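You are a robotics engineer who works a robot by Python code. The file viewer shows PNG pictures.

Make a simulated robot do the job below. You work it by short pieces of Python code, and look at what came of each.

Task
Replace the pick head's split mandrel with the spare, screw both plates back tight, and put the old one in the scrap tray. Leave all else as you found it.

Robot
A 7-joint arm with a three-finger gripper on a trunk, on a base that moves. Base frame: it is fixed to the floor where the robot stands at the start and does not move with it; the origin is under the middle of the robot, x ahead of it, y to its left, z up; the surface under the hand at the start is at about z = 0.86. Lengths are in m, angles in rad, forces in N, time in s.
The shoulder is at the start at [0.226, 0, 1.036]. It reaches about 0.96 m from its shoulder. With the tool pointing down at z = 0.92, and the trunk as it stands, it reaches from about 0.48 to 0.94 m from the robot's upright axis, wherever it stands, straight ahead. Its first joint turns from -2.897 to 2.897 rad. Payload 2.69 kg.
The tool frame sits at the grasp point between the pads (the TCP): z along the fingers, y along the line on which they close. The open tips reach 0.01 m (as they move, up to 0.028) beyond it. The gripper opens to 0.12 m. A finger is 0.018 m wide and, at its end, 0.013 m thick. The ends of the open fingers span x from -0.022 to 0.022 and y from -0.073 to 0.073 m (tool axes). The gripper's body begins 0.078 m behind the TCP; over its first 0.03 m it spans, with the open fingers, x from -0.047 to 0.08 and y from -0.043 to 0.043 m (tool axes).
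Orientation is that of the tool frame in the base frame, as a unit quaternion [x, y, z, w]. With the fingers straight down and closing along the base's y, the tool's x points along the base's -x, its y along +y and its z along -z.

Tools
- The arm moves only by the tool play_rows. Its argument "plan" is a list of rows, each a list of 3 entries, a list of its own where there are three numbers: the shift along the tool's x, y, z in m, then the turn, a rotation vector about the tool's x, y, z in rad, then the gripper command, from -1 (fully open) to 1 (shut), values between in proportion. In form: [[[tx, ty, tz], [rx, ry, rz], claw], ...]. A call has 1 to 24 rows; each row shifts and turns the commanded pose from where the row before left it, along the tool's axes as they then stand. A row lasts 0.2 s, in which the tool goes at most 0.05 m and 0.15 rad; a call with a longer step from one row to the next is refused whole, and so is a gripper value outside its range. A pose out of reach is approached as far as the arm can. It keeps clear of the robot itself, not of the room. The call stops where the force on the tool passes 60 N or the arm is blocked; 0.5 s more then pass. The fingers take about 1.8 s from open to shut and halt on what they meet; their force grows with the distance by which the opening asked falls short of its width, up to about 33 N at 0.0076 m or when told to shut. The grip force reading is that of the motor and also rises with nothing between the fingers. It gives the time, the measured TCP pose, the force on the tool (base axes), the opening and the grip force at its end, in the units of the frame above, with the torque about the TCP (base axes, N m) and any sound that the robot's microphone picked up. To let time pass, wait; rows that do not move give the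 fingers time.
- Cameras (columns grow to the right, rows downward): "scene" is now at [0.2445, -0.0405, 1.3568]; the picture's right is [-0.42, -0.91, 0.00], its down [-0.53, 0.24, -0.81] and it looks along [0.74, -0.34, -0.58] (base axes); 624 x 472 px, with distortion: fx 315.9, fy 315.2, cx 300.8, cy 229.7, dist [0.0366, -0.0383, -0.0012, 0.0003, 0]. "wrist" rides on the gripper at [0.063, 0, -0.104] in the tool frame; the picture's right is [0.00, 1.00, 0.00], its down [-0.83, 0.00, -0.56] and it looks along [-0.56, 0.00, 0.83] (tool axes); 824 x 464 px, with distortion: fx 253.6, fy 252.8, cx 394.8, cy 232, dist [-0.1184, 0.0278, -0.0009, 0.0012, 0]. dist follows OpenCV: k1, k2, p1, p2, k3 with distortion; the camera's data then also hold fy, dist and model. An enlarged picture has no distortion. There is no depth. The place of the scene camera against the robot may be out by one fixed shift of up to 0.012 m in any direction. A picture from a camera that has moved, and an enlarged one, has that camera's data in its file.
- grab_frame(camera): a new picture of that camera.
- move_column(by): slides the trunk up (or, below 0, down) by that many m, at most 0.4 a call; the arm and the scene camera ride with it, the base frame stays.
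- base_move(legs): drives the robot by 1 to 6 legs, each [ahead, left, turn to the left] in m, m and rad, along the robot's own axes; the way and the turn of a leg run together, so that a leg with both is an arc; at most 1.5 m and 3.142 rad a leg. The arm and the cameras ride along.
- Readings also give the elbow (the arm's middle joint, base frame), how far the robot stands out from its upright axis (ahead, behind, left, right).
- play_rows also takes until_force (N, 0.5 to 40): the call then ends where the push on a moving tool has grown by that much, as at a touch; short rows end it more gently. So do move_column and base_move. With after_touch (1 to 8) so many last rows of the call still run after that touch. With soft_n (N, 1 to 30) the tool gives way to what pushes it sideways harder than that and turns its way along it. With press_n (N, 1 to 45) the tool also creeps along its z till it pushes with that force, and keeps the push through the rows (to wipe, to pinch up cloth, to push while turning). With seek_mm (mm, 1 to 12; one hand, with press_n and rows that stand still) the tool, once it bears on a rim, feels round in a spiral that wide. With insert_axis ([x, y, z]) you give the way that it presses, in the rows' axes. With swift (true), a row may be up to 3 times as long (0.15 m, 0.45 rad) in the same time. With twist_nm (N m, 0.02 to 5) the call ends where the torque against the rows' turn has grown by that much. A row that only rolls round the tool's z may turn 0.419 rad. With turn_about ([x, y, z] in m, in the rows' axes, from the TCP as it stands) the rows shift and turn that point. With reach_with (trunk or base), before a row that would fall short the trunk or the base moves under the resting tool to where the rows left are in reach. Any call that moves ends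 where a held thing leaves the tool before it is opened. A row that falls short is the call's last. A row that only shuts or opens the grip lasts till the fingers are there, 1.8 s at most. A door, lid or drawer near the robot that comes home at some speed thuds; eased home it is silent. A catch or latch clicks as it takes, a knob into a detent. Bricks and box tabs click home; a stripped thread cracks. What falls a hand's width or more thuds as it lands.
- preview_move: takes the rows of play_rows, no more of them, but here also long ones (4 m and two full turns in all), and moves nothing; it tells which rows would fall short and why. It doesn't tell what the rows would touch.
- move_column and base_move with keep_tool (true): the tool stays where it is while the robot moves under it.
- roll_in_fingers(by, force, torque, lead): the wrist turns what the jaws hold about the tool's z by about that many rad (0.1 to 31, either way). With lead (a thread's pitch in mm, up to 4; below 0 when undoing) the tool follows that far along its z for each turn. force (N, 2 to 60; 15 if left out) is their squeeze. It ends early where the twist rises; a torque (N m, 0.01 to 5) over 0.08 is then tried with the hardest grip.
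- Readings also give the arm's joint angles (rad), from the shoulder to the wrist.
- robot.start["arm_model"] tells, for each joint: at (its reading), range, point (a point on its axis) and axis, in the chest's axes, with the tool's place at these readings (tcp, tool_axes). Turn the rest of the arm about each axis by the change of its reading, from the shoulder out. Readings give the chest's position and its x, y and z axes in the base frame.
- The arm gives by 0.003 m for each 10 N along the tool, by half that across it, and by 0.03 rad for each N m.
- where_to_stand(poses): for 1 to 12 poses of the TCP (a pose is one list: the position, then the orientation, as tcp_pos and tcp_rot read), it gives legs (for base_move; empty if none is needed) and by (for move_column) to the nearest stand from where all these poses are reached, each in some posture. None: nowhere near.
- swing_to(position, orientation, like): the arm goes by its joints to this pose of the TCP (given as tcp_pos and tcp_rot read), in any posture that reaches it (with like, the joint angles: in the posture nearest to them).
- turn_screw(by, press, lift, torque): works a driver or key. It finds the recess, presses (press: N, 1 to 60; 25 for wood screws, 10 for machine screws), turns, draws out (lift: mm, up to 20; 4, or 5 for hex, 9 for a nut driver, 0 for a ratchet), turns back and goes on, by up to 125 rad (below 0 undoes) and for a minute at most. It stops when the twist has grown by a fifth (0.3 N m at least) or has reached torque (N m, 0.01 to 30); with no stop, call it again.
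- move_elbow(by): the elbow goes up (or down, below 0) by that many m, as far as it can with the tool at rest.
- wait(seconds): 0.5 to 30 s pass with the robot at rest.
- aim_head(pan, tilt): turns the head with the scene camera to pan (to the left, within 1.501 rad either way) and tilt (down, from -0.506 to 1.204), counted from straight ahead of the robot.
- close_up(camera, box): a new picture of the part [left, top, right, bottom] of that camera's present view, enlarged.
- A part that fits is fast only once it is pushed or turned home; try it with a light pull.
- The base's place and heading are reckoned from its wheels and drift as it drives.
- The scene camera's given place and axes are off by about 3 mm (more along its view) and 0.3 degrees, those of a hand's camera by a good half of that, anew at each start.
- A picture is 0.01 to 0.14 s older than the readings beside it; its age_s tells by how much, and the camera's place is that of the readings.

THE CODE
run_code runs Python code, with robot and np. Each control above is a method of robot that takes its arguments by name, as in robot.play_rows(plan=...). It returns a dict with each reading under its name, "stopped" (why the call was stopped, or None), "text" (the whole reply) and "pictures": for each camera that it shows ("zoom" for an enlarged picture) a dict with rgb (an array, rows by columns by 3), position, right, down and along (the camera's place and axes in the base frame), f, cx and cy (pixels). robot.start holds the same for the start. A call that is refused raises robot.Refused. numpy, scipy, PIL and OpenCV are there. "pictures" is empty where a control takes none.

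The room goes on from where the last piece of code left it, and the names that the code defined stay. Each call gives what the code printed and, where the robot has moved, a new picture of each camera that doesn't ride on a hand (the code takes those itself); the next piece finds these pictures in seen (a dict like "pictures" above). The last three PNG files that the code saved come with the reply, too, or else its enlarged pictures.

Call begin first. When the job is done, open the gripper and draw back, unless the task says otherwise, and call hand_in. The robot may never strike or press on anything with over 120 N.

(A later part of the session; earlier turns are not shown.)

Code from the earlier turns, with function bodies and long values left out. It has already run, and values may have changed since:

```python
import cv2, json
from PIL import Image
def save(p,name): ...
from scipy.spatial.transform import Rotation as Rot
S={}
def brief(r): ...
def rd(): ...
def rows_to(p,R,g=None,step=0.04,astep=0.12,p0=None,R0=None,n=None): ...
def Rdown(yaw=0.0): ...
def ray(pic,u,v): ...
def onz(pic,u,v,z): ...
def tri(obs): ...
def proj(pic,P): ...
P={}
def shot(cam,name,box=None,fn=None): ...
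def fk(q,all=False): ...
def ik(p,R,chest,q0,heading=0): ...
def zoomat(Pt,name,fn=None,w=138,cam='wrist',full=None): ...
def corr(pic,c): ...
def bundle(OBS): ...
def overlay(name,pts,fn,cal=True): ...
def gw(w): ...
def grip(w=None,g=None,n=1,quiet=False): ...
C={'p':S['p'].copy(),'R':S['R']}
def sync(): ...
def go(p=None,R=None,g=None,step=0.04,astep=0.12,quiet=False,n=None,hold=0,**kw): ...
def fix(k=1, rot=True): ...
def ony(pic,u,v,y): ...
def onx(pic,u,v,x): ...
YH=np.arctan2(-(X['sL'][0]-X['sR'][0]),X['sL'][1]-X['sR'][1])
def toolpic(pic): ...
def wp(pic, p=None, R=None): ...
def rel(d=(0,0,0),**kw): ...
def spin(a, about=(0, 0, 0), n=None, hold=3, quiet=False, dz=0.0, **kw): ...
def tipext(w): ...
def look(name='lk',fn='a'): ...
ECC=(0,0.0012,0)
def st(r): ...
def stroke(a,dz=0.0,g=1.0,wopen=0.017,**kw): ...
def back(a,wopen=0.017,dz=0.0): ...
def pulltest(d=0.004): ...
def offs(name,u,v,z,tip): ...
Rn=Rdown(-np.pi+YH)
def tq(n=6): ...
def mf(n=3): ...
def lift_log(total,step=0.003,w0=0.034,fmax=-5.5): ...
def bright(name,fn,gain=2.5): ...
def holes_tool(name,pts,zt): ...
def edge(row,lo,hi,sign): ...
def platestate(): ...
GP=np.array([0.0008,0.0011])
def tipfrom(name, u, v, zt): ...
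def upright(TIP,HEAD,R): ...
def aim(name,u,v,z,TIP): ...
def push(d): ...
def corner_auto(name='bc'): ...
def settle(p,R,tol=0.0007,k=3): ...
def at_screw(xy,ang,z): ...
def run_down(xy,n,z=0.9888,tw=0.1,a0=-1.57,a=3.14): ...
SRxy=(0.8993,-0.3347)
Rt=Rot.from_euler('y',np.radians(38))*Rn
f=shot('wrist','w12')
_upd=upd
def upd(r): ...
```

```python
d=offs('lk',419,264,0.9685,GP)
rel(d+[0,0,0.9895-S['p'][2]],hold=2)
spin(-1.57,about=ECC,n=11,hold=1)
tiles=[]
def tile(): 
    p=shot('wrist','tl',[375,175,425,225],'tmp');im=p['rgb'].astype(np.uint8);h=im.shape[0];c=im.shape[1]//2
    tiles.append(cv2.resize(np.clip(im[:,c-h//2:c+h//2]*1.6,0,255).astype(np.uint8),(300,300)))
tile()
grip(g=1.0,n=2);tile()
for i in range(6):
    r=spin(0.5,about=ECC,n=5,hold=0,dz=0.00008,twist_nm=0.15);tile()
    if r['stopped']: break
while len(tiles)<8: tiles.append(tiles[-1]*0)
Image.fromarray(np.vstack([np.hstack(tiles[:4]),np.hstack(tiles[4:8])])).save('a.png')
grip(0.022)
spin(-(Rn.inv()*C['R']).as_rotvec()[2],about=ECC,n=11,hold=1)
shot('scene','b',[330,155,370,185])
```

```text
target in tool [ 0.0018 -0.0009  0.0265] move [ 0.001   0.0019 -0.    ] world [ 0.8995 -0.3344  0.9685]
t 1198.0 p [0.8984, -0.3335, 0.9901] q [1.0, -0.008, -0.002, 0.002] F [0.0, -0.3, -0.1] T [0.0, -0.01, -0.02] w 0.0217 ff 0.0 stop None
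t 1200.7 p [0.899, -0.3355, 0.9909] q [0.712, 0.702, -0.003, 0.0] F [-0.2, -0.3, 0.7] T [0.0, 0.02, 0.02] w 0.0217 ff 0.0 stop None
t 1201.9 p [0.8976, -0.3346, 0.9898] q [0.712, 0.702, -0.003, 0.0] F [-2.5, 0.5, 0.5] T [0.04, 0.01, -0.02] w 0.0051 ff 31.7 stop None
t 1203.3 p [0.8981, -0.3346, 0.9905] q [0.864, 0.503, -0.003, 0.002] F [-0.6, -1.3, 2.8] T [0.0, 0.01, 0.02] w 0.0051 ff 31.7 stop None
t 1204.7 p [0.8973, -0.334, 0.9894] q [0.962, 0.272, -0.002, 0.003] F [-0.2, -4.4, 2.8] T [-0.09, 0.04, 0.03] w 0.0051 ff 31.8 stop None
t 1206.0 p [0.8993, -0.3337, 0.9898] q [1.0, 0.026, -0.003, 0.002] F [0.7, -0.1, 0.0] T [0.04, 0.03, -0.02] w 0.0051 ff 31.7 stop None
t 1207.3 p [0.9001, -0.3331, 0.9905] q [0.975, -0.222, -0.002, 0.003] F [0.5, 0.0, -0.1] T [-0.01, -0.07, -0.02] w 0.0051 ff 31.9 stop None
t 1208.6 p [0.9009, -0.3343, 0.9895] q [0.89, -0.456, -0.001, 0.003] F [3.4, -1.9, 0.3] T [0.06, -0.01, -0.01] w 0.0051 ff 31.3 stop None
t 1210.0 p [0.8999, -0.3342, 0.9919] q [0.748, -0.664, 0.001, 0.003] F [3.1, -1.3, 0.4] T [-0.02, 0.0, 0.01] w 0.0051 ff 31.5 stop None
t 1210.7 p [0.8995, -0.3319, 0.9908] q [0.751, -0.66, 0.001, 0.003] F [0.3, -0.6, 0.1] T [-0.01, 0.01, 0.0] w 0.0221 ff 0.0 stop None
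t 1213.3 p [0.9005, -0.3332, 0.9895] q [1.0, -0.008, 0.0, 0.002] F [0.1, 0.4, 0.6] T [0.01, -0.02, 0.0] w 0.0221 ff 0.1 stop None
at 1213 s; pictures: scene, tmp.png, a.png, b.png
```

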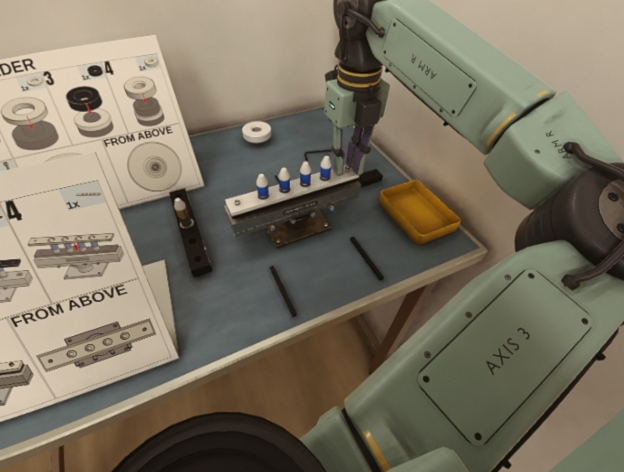

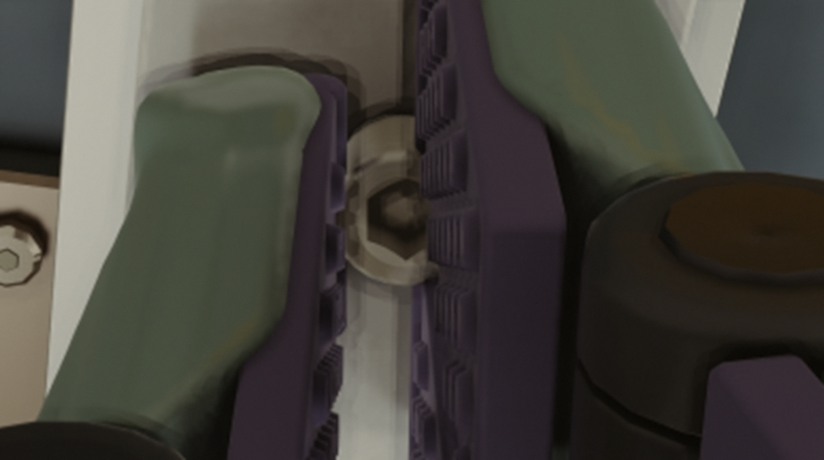

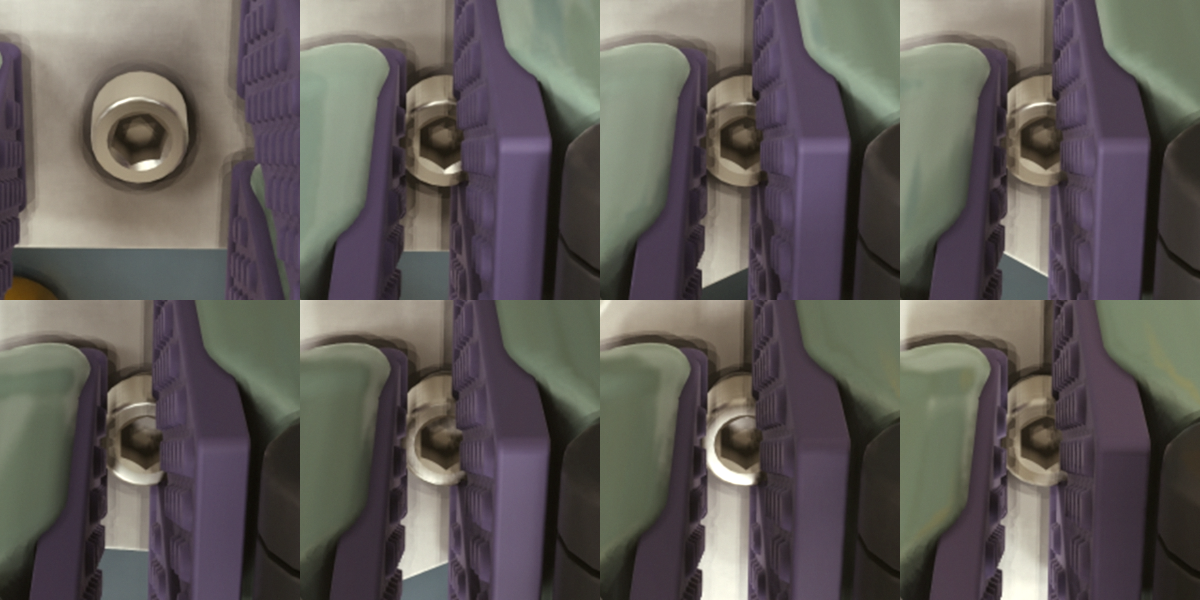

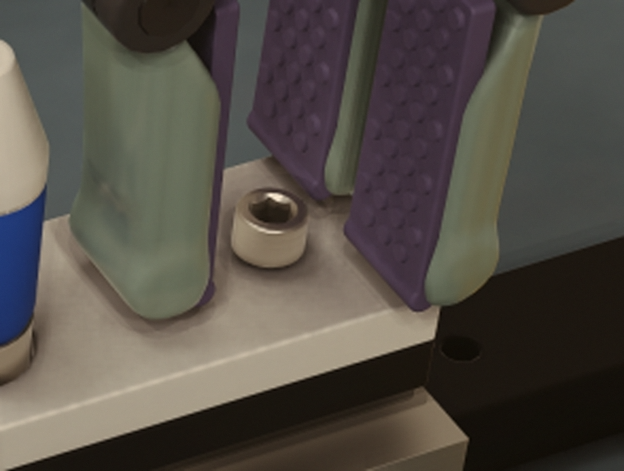

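```python
def run_down2(n,z=0.989,tw=0.12,a0=-1.57,a=3.14):
    for i in range(n):
        grip(0.023,quiet=True)
        cur=(Rn.inv()*C['R']).as_rotvec()[2]
        spin(a0-cur,about=ECC,n=max(1,int(np.ceil(abs(a0-cur)/0.148))),hold=0,quiet=True)
        ez=z-S['p'][2]
        if abs(ez)>0.0009: rel([0,0,0.7*ez],quiet=True,hold=1)
        r=grip(g=1.0,n=2,quiet=True);s0=st(r)
        if r['width']<0.003: print('missed',s0);return r
        F=np.array(r['contact_force'])
        if np.hypot(F[0],F[1])>3: rel([F[0]*0.00015,F[1]*0.00015,0],quiet=True)
        r=spin(a,about=ECC,n=22,hold=0,dz=0.0003,quiet=True,twist_nm=tw);print(s0,'| turned',st(r),'ang %.2f'%(Rn.inv()*S['R']).as_rotvec()[2],r['stopped'] or '')
        if r['stopped']: return r
    return r
r=run_down2(5)
grip(0.023);sync()
spin(-(Rn.inv()*C['R']).as_rotvec()[2],about=ECC,n=11,hold=1,dz=-0.002)
look('lk','a');shot('scene','b',[330,155,370,185])
```

```text
z 0.9891 F [-2.5, -0.8, 0.7] Tz 0.02 w 0.0053 | turned z 0.9897 F [3.1, -2.2, -0.2] Tz 0.00 w 0.0053 ang 1.58 
z 0.9899 F [-0.6, -1.0, 1.8] Tz 0.01 w 0.0054 | turned z 0.9891 F [1.0, 2.2, -1.0] Tz -0.01 w 0.0054 ang 1.57 
z 0.9904 F [-0.6, -2.7, -0.6] Tz 0.01 w 0.0054 | turned z 0.9887 F [2.7, -1.9, -0.4] Tz 0.01 w 0.0054 ang 1.57 
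z 0.9885 F [-1.7, -0.2, 0.4] Tz -0.05 w 0.0051 | turned z 0.9890 F [-1.2, 0.3, -0.2] Tz -0.03 w 0.0051 ang 0.50 stopped in row 15: the torque grew by the amount asked; the commanded pose is now the measured one
t 1260.4 p [0.8996, -0.3331, 0.9942] q [0.967, -0.254, -0.003, 0.003] F [-0.3, -0.5, 0.0] T [-0.03, 0.01, 0.04] w 0.0227 ff 0.0 stop None
t 1263.7 p [0.9001, -0.3329, 0.9918] q [1.0, -0.01, -0.002, 0.002] F [-0.7, -0.4, 0.7] T [0.02, -0.01, 0.01] w 0.0227 ff 0.1 stop None
at 1264 s; pictures: scene, a.png, b.png
```

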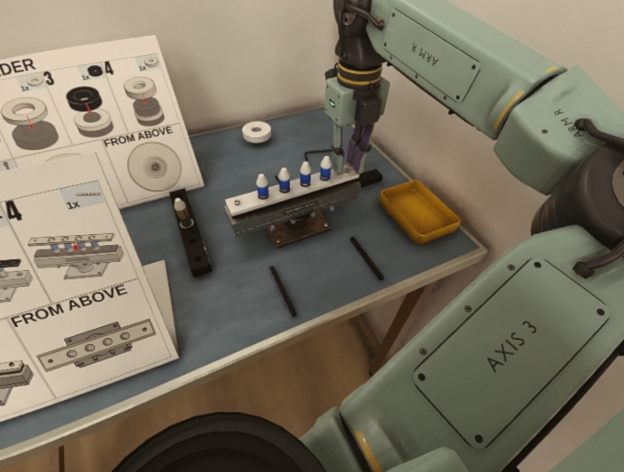

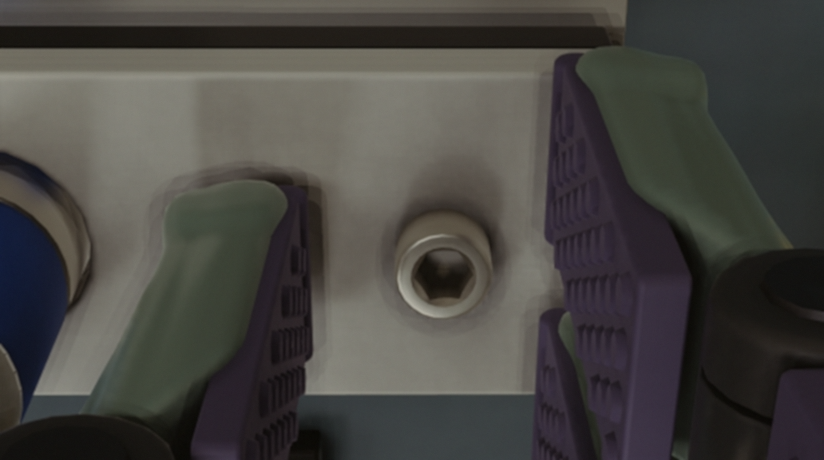

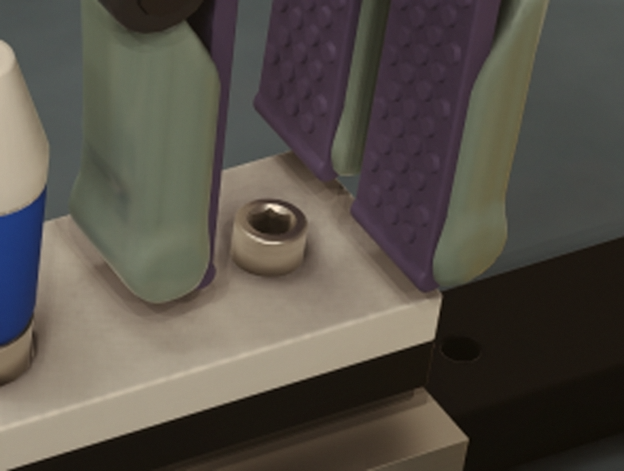

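```python
d=offs('lk',444,276,0.9665,GP)
rel(d+[0,0,0.9885-S['p'][2]],hold=2)
tiles=[];tile()
grip(g=1.0,n=2);tile()
for i in range(12):
    r=spin(0.04,about=ECC,n=1,hold=0,quiet=True);t0=r['wrist_torque'][2];F,T=tq(3)
    print(i,'ang %.3f'%(Rn.inv()*S['R']).as_rotvec()[2],t0,F,T,S['r']['width'])
    if i%2==1: tile()
    if abs(T[2])>0.8: break
while len(tiles)<8: tiles.append(tiles[-1]*0)
Image.fromarray(np.vstack([np.hstack(tiles[:4]),np.hstack(tiles[4:8])])).save('a.png')
```

```text
target in tool [0.001  0.0016 0.0253] move [ 0.0002 -0.0005  0.    ] world [ 0.901  -0.3346  0.9665]
t 1264.4 p [0.899, -0.3331, 0.99] q [1.0, -0.01, -0.002, 0.002] F [0.0, -1.0, -0.3] T [0.01, -0.01, -0.01] w 0.0227 ff 0.0 stop None
t 1265.6 p [0.8991, -0.3332, 0.9897] q [1.0, -0.009, -0.002, 0.002] F [0.9, -0.1, 0.6] T [0.01, -0.02, 0.04] w 0.0077 ff 32.4 stop None
0 ang 0.032 -0.04 [-0.9     3.8333  0.1667] [ 0.0967 -0.01    0.03  ] 0.0029
1 ang 0.072 0.12 [-0.8333  5.     -0.0333] [ 0.12   -0.01    0.0633] 0.0029
2 ang 0.118 0.06 [-1.5667  6.      0.1333] [0.15   0.     0.0467] 0.0003
3 ang 0.154 0.02 [-0.3     9.4     0.2333] [ 0.1867  0.0133 -0.0133] 0.0
4 ang 0.194 0.04 [0.5 9.3 0.1] [ 0.2467 -0.0333 -0.02  ] 0.0
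5 ang 0.236 0.01 [ 0.2667  8.8333 -0.2   ] [ 0.22   -0.0167 -0.0133] 0.0
6 ang 0.277 0.03 [ 0.7333  9.2333 -0.4333] [ 0.2433 -0.02   -0.02  ] 0.0
7 ang 0.317 0.08 [3.3667 7.4    0.0333] [ 0.1933 -0.09   -0.0067] 0.0
8 ang 0.356 0.05 [ 3.9667  7.2    -0.1333] [ 0.1433 -0.0833  0.0033] 0.0
9 ang 0.394 0.0 [3.8333 6.8667 0.5   ] [ 0.21   -0.1233  0.0167] 0.0
10 ang 0.440 0.02 [ 2.0667  5.7    -0.1333] [ 0.16 -0.11 -0.01] 0.0
11 ang 0.473 -0.01 [ 1.9667  5.2333 -0.3   ] [ 0.1567 -0.0767  0.0133] 0.0
at 1283 s; pictures: scene, tmp.png, a.png
```

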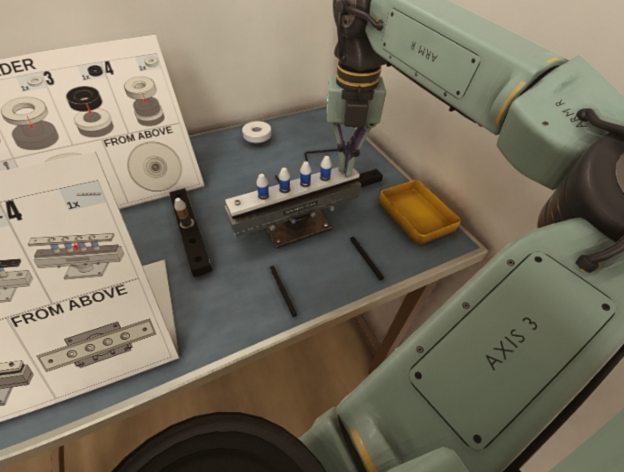

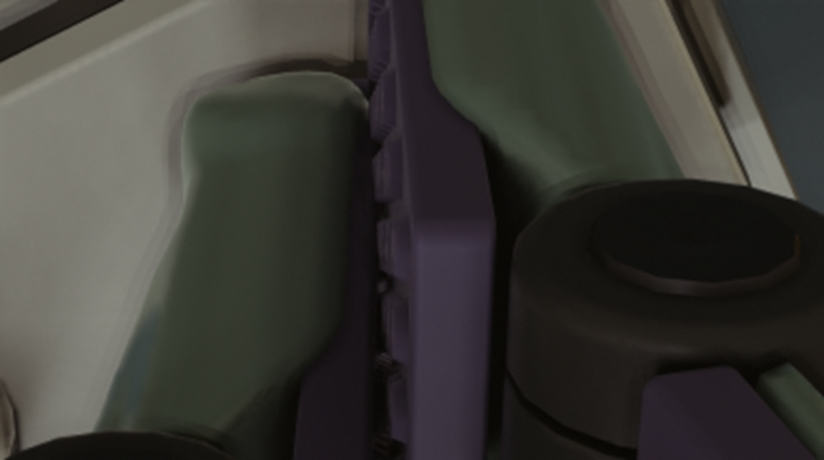

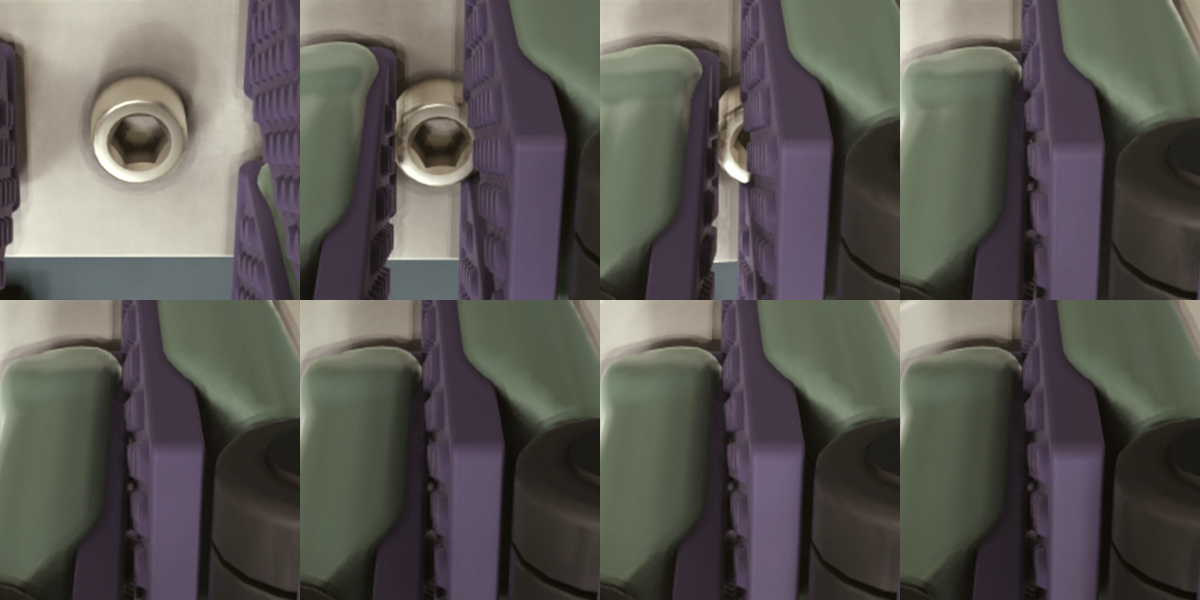

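```python
grip(0.022);sync()
rel([0,0,0.06],step=0.015)
Rk=Rdown(-1.5*np.pi+YH)
go([1.0,-0.30,1.05],Rn)
go([1.024,-0.174,1.03],Rk);print(S['r']['joint angles'],S['r']['elbow'])
go([1.024,-0.174,0.91],Rk,step=0.02,hold=2)
f=shot('wrist','key0');P['key0']=wp(f)
shot('wrist','key0z',[320,0,480,230],'a');P['key0z']=wp(P['key0z']);KEY0TCP=(S['p'].copy(),S['R'])
```

```text
t 1284.8 p [0.9018, -0.3298, 0.9904] q [0.97, -0.242, -0.001, -0.003] F [1.5, 1.2, 4.5] T [0.01, -0.02, -0.02] w 0.022 ff 0.0 stop None
t 1286.2 p [0.901, -0.3335, 1.051] q [0.969, -0.247, -0.002, 0.001] F [0.2, 0.0, 1.4] T [0.01, -0.03, 0.01] w 0.022 ff 0.1 stop None
t 1287.5 p [0.9991, -0.3023, 1.0477] q [1.0, -0.015, -0.003, 0.005] F [-0.2, -0.6, 0.8] T [0.0, 0.0, -0.06] w 0.022 ff 0.0 stop None
t 1290.8 p [1.0225, -0.1777, 1.0277] q [-0.697, 0.717, 0.0, -0.007] F [-0.5, -0.4, -0.2] T [0.01, 0.0, 0.02] w 0.022 ff 0.0 stop None
[1.073, 2.018, -1.504, 1.367, -1.148, 1.731, 1.943] [0.683, -0.2652, 1.1943]
t 1292.6 p [1.0236, -0.1802, 0.9085] q [-0.698, 0.716, 0.001, -0.006] F [-0.1, -0.2, -0.2] T [-0.02, 0.0, 0.0] w 0.022 ff 0.1 stop None
at 1293 s; pictures: scene, key0.png, a.png
```

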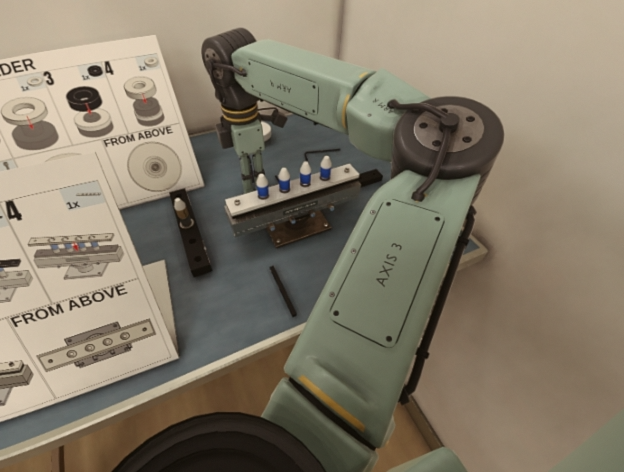

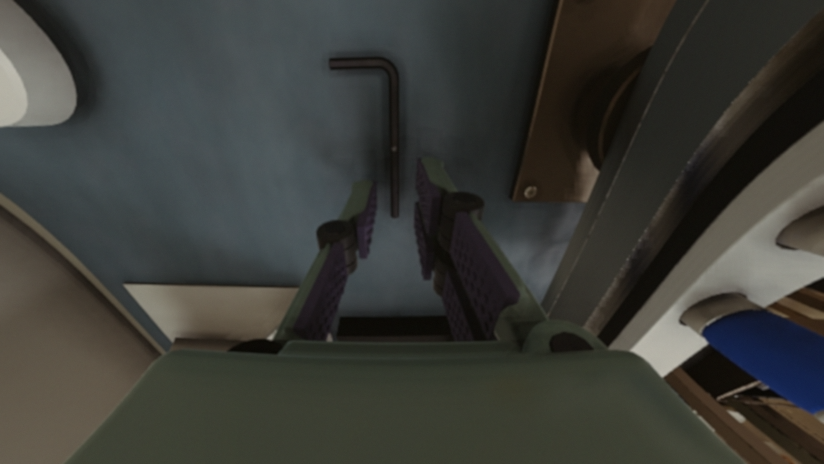

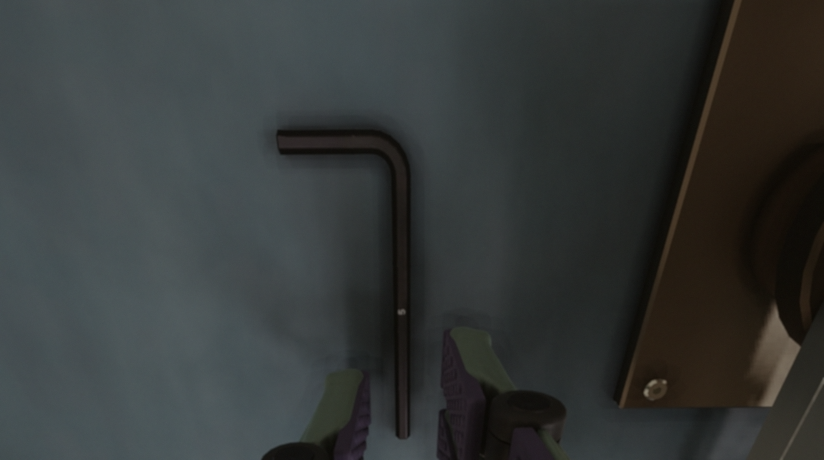

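```python
q=P['key0z'];KE,KB,KT=[onz(q,u,v,0.863) for u,v in((403,436),(401,142),(278,142))];print(KE,KB,KT,np.linalg.norm(KE-KB),np.linalg.norm(KT-KB))
l=(KE-KB)/np.linalg.norm(KE-KB);yk=np.arctan2(-l[0],l[1]);print('key yaw',yk)
Rk=Rdown(-1.5*np.pi+yk)
tgt=KE-l*0.017
grip(0.013,quiet=True)
go([tgt[0],tgt[1],0.897],Rk,step=0.005,hold=2);fix()
shot('wrist','k1',[320,0,480,230],'a')
q=toolpic(P['k1'])
```

```text
[ 1.0245 -0.1564  0.863 ] [ 1.0228 -0.2474  0.863 ] [ 1.0558 -0.2483  0.863 ] 0.09107764184945336 0.03300284751550321
key yaw -0.01862368446264262
t 1294.3 p [1.0234, -0.1789, 0.8947] q [-0.698, 0.716, 0.0, -0.007] F [1.0, 0.3, 0.7] T [0.0, -0.03, -0.01] w 0.0126 ff 0.0 stop None
err mm [-0.2418 -0.7292  0.6   ] rot [-0.     -0.     -0.0045]
at 1295 s; pictures: scene, a.png
```

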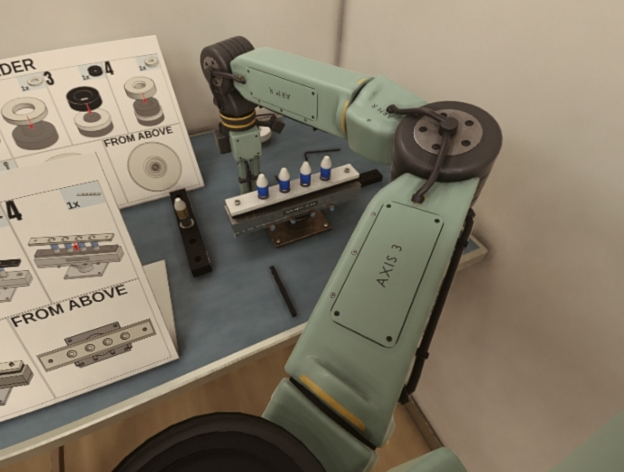

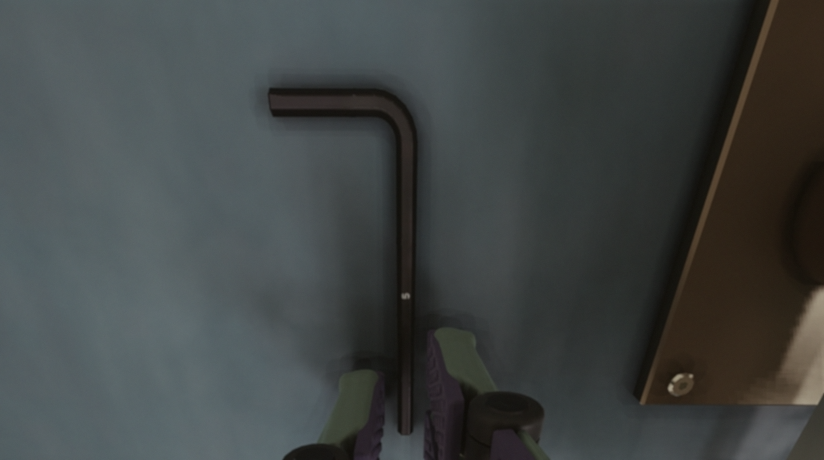

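```python
print(holes_tool('k1',[(406,433),(407,102),(270,102)],S['p'][2]-0.863))
r=rel([0,0,-0.014],step=0.001,until_force=3)
rel([0,0,-0.0015],hold=2)
grip(g=1.0,n=2);print(mf());KG=(S['p'].copy(),S['R'])
shot('wrist','k2',[320,0,480,230],'a')
rel([0,0,0.012],step=0.002,hold=2)
shot('wrist','k3',[320,0,480,230],'b');shot('wrist','k3z',[355,160,433,215],'c')
```

```text
[[-0.0167  0.0003  0.0346]
 [ 0.0744  0.0001  0.0346]
 [ 0.0744 -0.0326  0.0346]]
t 1298.3 p [1.0236, -0.1736, 0.8878] q [-0.702, 0.712, 0.001, 0.0] F [0.1, -0.2, 0.1] T [-0.01, -0.03, -0.01] w 0.0126 ff 0.1 stop stopped in row 14: the force on the tool changed by as much as was asked; the commanded pose now lies on the row's line, as far along as the tool got
t 1299.0 p [1.0236, -0.1736, 0.8882] q [-0.702, 0.712, 0.001, 0.0] F [0.0, 0.4, 0.9] T [-0.04, 0.0, 0.01] w 0.0126 ff 0.1 stop None
t 1300.2 p [1.0244, -0.1739, 0.89] q [-0.702, 0.712, 0.001, 0.001] F [0.1, -0.8, 4.0] T [-0.02, 0.02, 0.02] w 0.0001 ff 27.7 stop None
[-0.94  0.16  3.41]
t 1302.0 p [1.0235, -0.1733, 0.8921] q [-0.702, 0.712, 0.001, 0.0] F [0.3, 0.7, 0.2] T [0.02, 0.01, -0.01] w 0.0001 ff 27.4 stop stopped in row 4: the held thing left the tool; the commanded pose is now the measured one
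at 1302 s; pictures: scene, a.png, b.png, c.png
```

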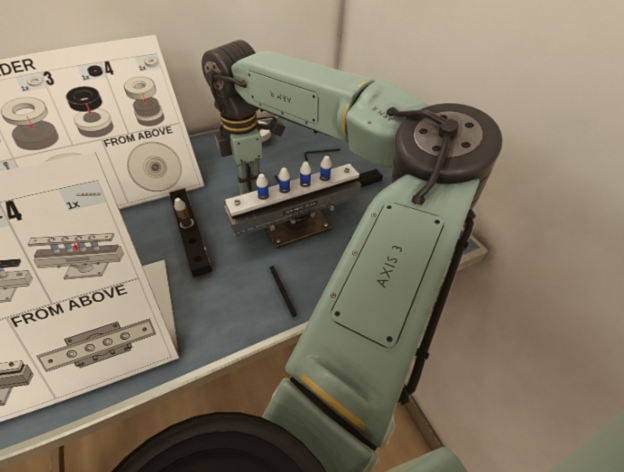

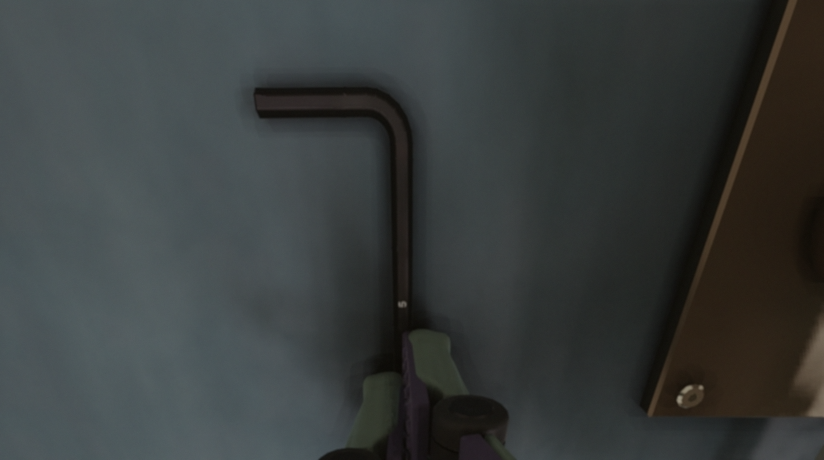

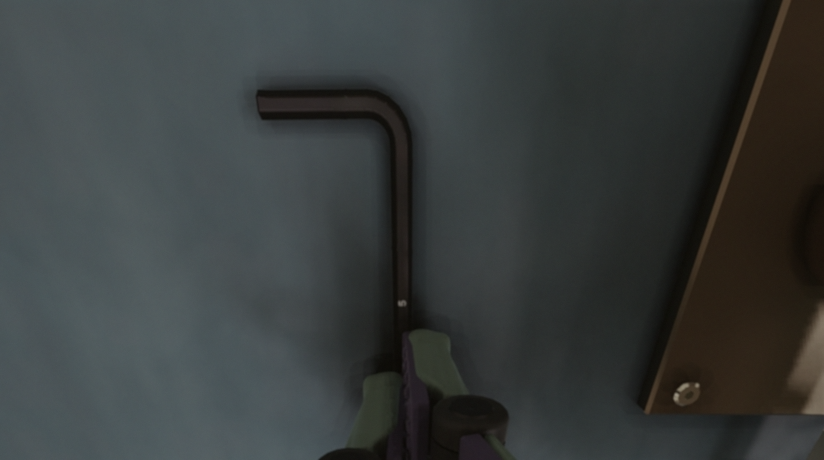

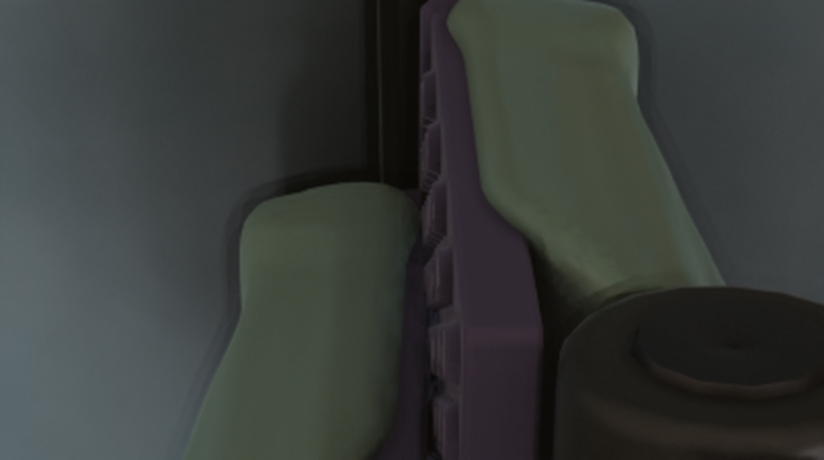

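```python
rel([0,0,0.004],quiet=True)
grip(0.011,n=2)
shot('wrist','k1',[320,0,480,230],'a')
r=rel([0.0003,0,-0.014],step=0.001,until_force=3)
for i in range(6):
    rel([0,0,-0.0015],hold=1,quiet=True);F=mf(2);print(S['p'],F)
    if F[2]>14: break
shot('wrist','k1z',[355,160,433,215],'a')
grip(g=1.0,n=2);print(mf());KG=(S['p'].copy(),S['R'])
shot('wrist','k2',[320,0,480,230],'b');shot('wrist','k3z',[355,160,433,215],'c')
```

```text
t 1303.5 p [1.0248, -0.1734, 0.8981] q [-0.702, 0.712, 0.001, 0.001] F [-0.1, -0.3, -0.2] T [-0.05, -0.02, 0.0] w 0.0109 ff 0.1 stop None
t 1307.1 p [1.0235, -0.1727, 0.888] q [-0.702, 0.712, 0.001, 0.0] F [-0.9, -0.2, 0.2] T [0.0, 0.02, -0.02] w 0.0109 ff 0.0 stop stopped in row 15: the force on the tool changed by as much as was asked; the commanded pose now lies on the row's line, as far along as the tool got
[ 1.0231 -0.1739  0.8883] [-0.02 -0.27 -0.25]
[ 1.0239 -0.1734  0.8875] [ 0.14 -0.24  0.48]
[ 1.0239 -0.1734  0.8875] [-0.01 -0.32  4.26]
[ 1.0239 -0.1734  0.8875] [-0.45 -0.4   6.28]
[ 1.024  -0.1734  0.8874] [-2.67  0.88  7.73]
[ 1.0238 -0.1734  0.8874] [-0.47 -0.77 12.12]
t 1314.2 p [1.0235, -0.173, 0.8871] q [-0.702, 0.712, 0.0, 0.0] F [-4.2, 0.7, 11.8] T [-0.14, 0.1, -0.01] w 0.0062 ff 32.2 stop None
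[-2.63  0.58 11.3 ]
at 1315 s; pictures: scene, a.png, b.png, c.png
```

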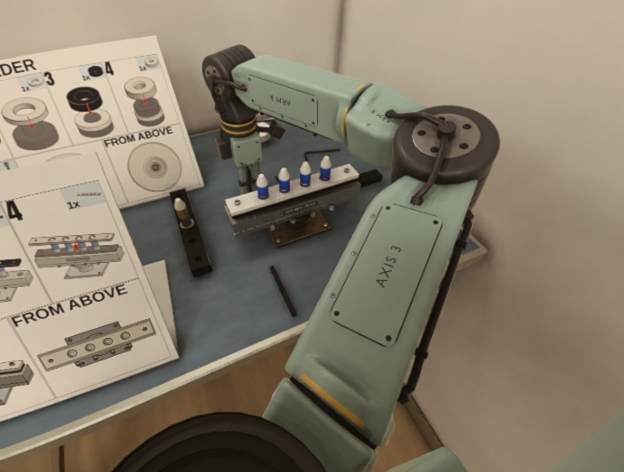

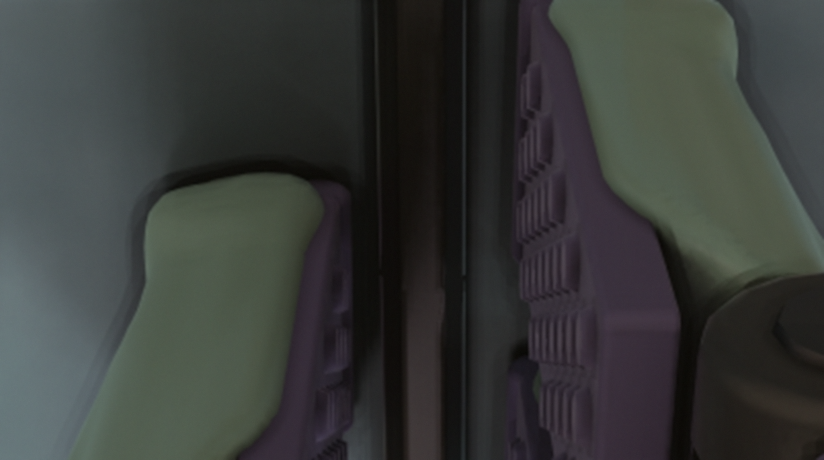

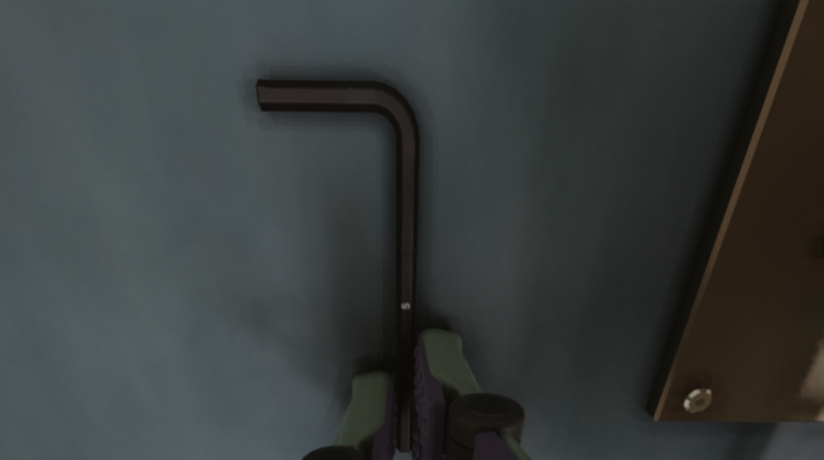

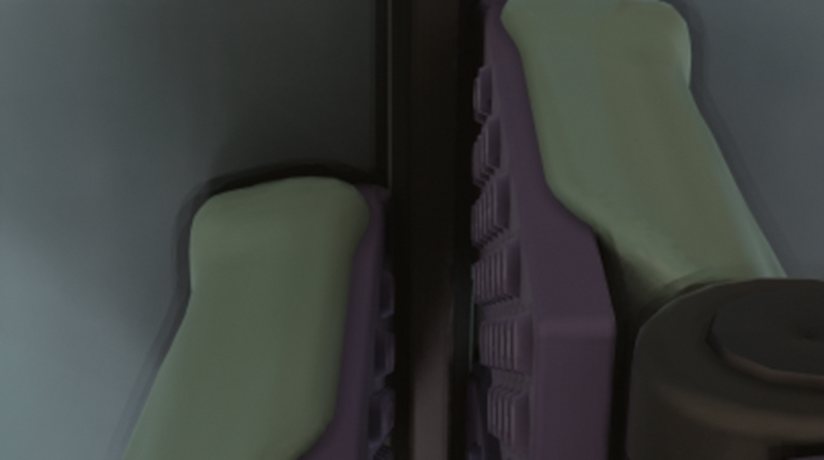

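```python
r=rel([0,0,0.016],step=0.001,hold=2)
r=upd(robot.wait(seconds=5));print(st(r))
shot('wrist','k3',[320,0,480,230],'a');shot('wrist','k3z',[355,160,433,215],'b');shot('scene','c',[220,140,320,210])
```

```text
t 1318.8 p [1.0237, -0.1748, 0.8949] q [-0.702, 0.712, 0.0, 0.0] F [0.4, -0.3, -0.6] T [0.0, 0.01, 0.03] w 0.0062 ff 32.8 stop None
z 0.8948 F [0.4, -0.1, -0.2] Tz -0.01 w 0.0062
at 1324 s; pictures: scene, a.png, b.png, c.png
```

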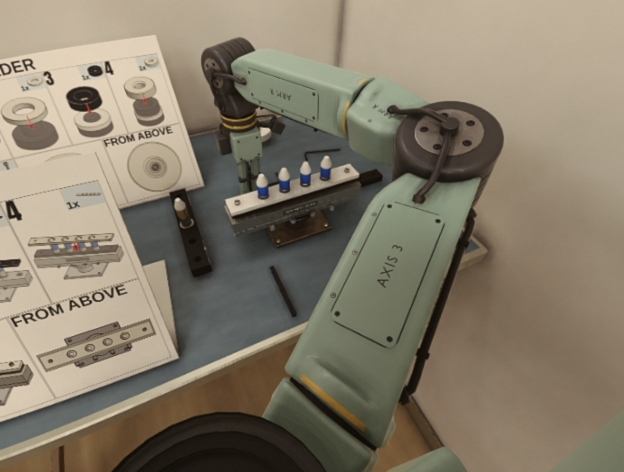

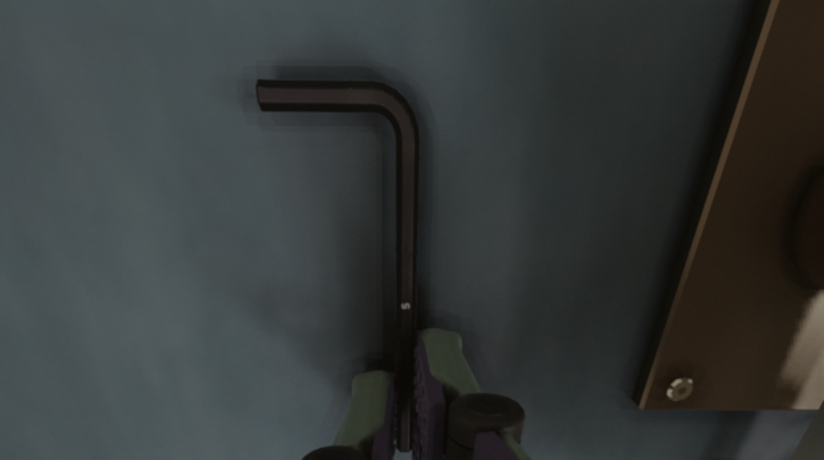

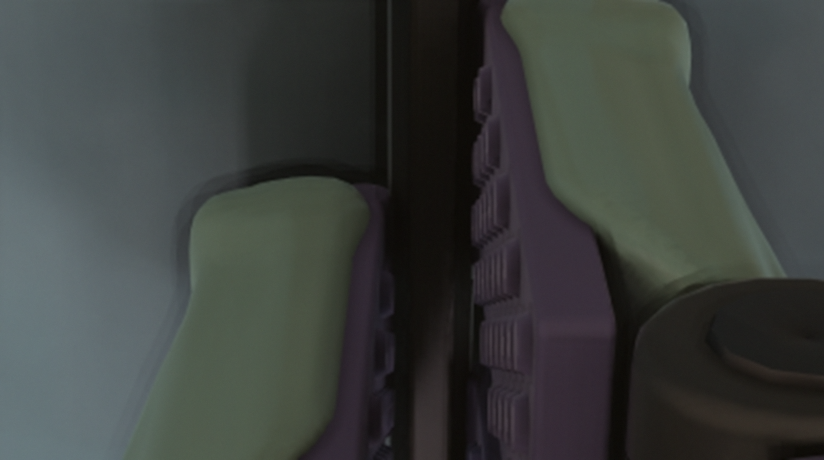

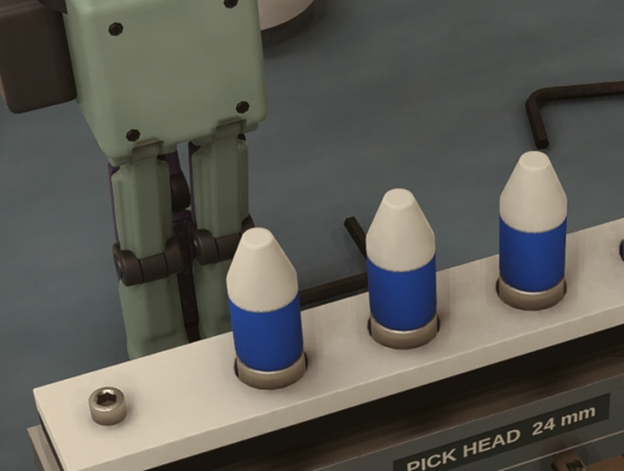

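```python
KT_=holes_tool('k3',[(405,449),(408,95),(258,95)],0.0241);print(KT_)
r=go([1.02,-0.174,1.05],Rk,step=0.012);assert not r['stopped']
r=go([0.99,-0.143,1.05],Rn,step=0.012,astep=0.08);assert not r['stopped']
r=go([0.861,-0.143,1.05],Rn,step=0.012);assert not r['stopped']
r=go([0.861,-0.143,1.012],Rn,step=0.006,hold=2)
shot('wrist','k4',[310,0,490,230],'a');shot('scene','b',[190,150,290,240])
```

```text
[[-0.0167 -0.0001  0.0241]
 [ 0.0748  0.0003  0.0241]
 [ 0.0748 -0.0326  0.0241]]
t 1327.0 p [1.0203, -0.1746, 1.0517] q [-0.702, 0.712, 0.0, 0.0] F [0.0, 0.6, -0.4] T [0.03, -0.05, -0.02] w 0.0062 ff 31.9 stop None
t 1331.5 p [0.9893, -0.1433, 1.0511] q [1.0, -0.011, 0.002, 0.001] F [-0.5, -0.2, -0.1] T [-0.02, 0.05, 0.02] w 0.0062 ff 32.0 stop None
t 1334.1 p [0.86, -0.1437, 1.0521] q [1.0, -0.011, 0.002, 0.001] F [0.5, -0.1, -0.9] T [0.01, 0.02, -0.01] w 0.0062 ff 32.5 stop None
t 1336.0 p [0.8602, -0.143, 1.0122] q [1.0, -0.011, 0.002, 0.001] F [-0.2, -0.6, 0.0] T [0.02, 0.02, -0.02] w 0.0062 ff 32.3 stop None
at 1336 s; pictures: scene, a.png, b.png
```

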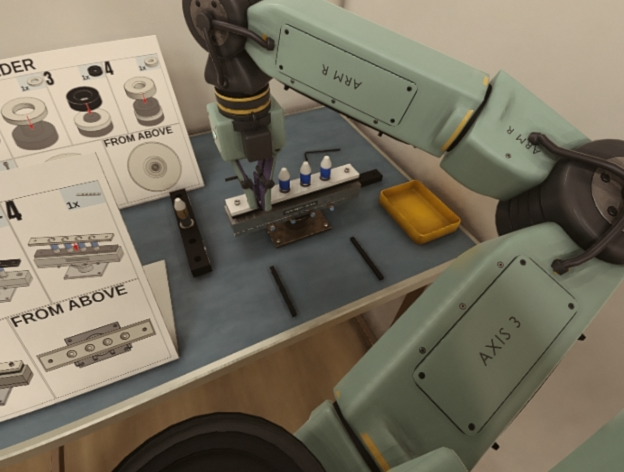

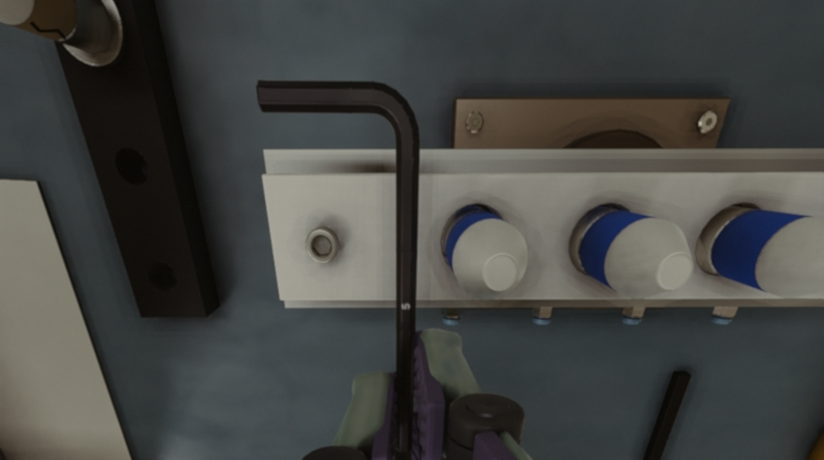

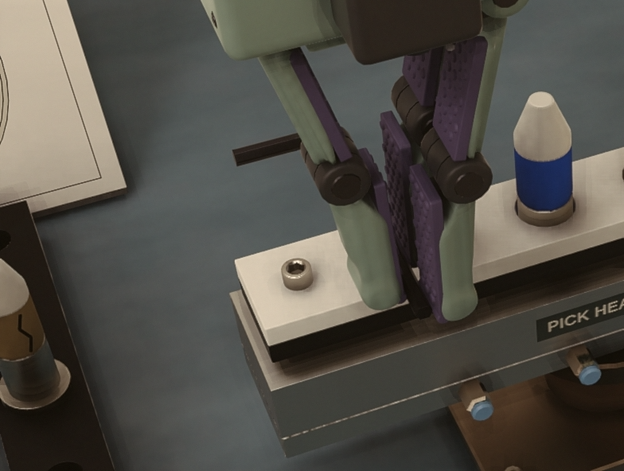

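```python
rel([0.0005,0,0.9905-S['p'][2]],step=0.003,hold=1)
for i in range(10):
    rel([0,0,-0.0007],quiet=True);F=mf(4);print(S['p'],F,S['r']['wrist_torque'])
    if F[2]>0.6 or S['p'][2]<0.986: break
shot('wrist','k4',[310,0,490,230],'c')
grip(0.015,n=3)
r=upd(robot.wait(seconds=2))
shot('wrist','k5',[310,0,490,230],'a');shot('scene','b',[200,160,290,240])
```

```text
t 1338.0 p [0.862, -0.1434, 0.9916] q [1.0, -0.011, 0.001, 0.001] F [-0.4, -0.7, -0.7] T [-0.01, -0.01, -0.02] w 0.0062 ff 31.8 stop None
[ 0.8618 -0.1424  0.991 ] [ 0.17  0.03 -0.19] [0.01, 0.02, 0.03]
[ 0.8617 -0.143   0.9902] [ 0.23  0.01 -0.15] [0.01, 0.03, 0.0]
[ 0.8618 -0.143   0.9902] [ 0.18  0.04 -0.13] [0.0, 0.01, -0.01]
[ 0.8622 -0.1443  0.9899] [ 0.04  0.24 -0.16] [0.0, 0.02, 0.0]
[ 0.8611 -0.1432  0.9884] [ 0.05 -0.01 -0.23] [-0.01, 0.01, 0.02]
[ 0.8611 -0.1432  0.9884] [-0.28 -0.01 -0.38] [0.01, -0.04, 0.02]
[ 0.8613 -0.1436  0.9881] [ 0.28 -0.13  0.6 ] [0.02, -0.01, 0.03]
[ 0.8612 -0.1436  0.988 ] [-0.18 -0.11  2.75] [-0.02, -0.08, -0.04]
t 1349.7 p [0.8614, -0.144, 0.9853] q [1.0, -0.012, -0.001, -0.001] F [0.4, 0.7, 0.2] T [-0.02, 0.01, -0.01] w 0.0147 ff 0.1 stop None
at 1352 s; pictures: scene, c.png, a.png, b.png
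```

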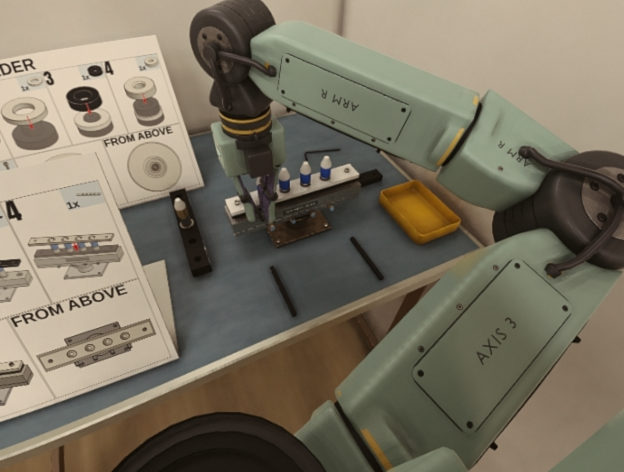

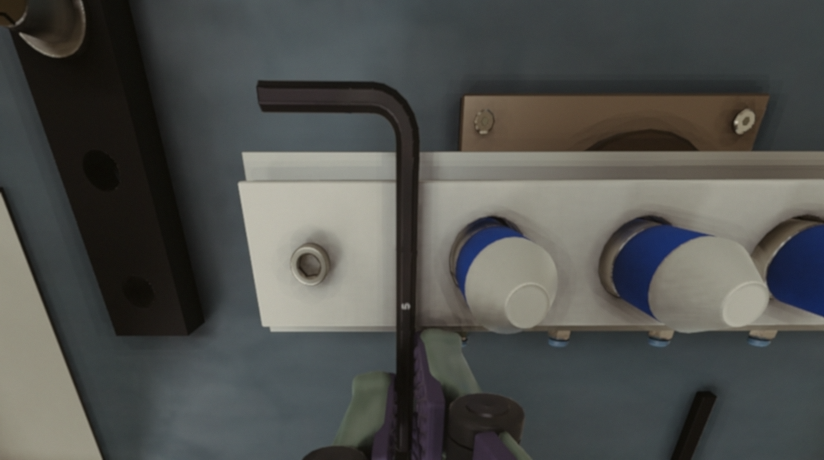

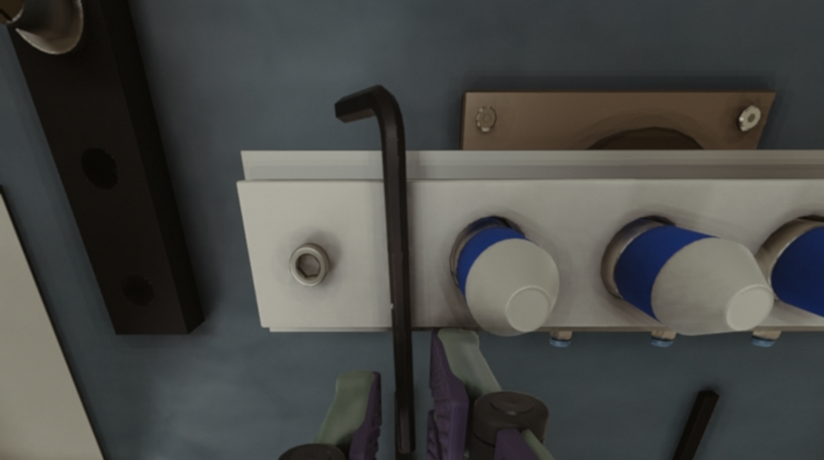

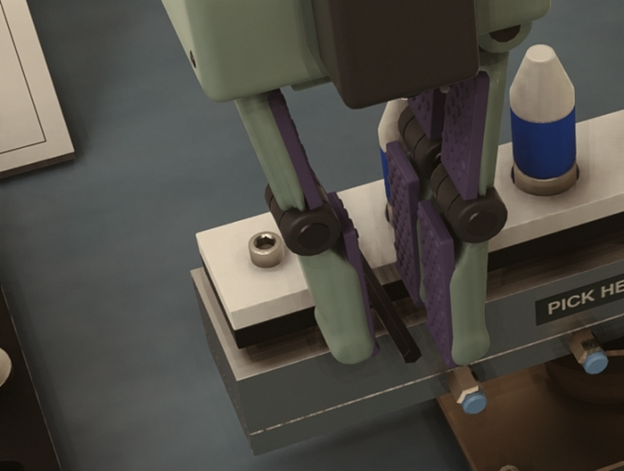

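```python
q=wp(P['k5']);A=onz(q,394,140,0.963);B=onz(q,405,450,0.963);print(A,B,'tip',onz(q,339,113,0.9345))
lx=(A-B)/np.linalg.norm(A-B);yk2=np.arctan2(lx[1],lx[0]);print(yk2)
def Rlean(a): return Rot.from_rotvec(lx*a)*Rdown(-np.pi+yk2)
print(Rlean(np.radians(29)).apply([0,0,1]))
G=B+lx*(0.856-B[0])
def pose_on(a,zt): 
    R=Rlean(a);return G-R.apply([0,0,zt]),R
rows=[];p0,R0=C['p'],C['R']
for a,zt in((0,0.022),(10,0.021),(20,0.020),(29,0.018)):
    p,R=pose_on(np.radians(a),zt);rows+=rows_to(p,R,p0=p0,R0=R0,n=3);p0,R0=p,R
print(robot.preview_move(plan=rows)['text'])
grip(0.02,quiet=True)
for a,zt in((0,0.022),(10,0.021),(20,0.020),(29,0.018)):
    p,R=pose_on(np.radians(a),zt);r=go(p,R,n=5,until_force=3)
    if r['stopped']: break
print(S['r']['elbow'],S['r']['joint angles'])
shot('wrist','k6',[310,0,490,260],'a');shot('scene','b',[200,130,330,240])
```

```text
[ 0.9283 -0.1427  0.963 ] [ 0.8454 -0.1435  0.963 ] tip [ 0.9353 -0.1276  0.9345]
0.009450148343307766
[-0.0046  0.4848 -0.8746]
every row is in reach
t 1356.8 p [0.857, -0.144, 0.9877] q [1.0, 0.002, -0.001, 0.001] F [-0.8, -0.2, -1.1] T [-0.04, 0.0, -0.01] w 0.0198 ff 0.0 stop None
t 1358.2 p [0.8584, -0.148, 0.9839] q [0.996, 0.001, 0.0, -0.087] F [-0.3, -0.8, 0.7] T [0.0, 0.0, 0.0] w 0.0198 ff 0.1 stop None
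t 1359.9 p [0.8554, -0.1509, 0.9841] q [0.985, 0.004, -0.002, -0.173] F [-0.1, -0.6, -0.4] T [0.03, -0.02, 0.02] w 0.0198 ff 0.1 stop None
t 1361.2 p [0.8559, -0.1535, 0.9797] q [0.968, 0.005, -0.001, -0.249] F [-0.1, 0.4, 0.1] T [0.06, 0.0, 0.0] w 0.0198 ff 0.1 stop None
[0.5278, -0.359, 1.0665] [1.574, 1.614, -1.213, 1.911, -0.934, 1.682, 0.471]
at 1362 s; pictures: scene, a.png, b.png
```

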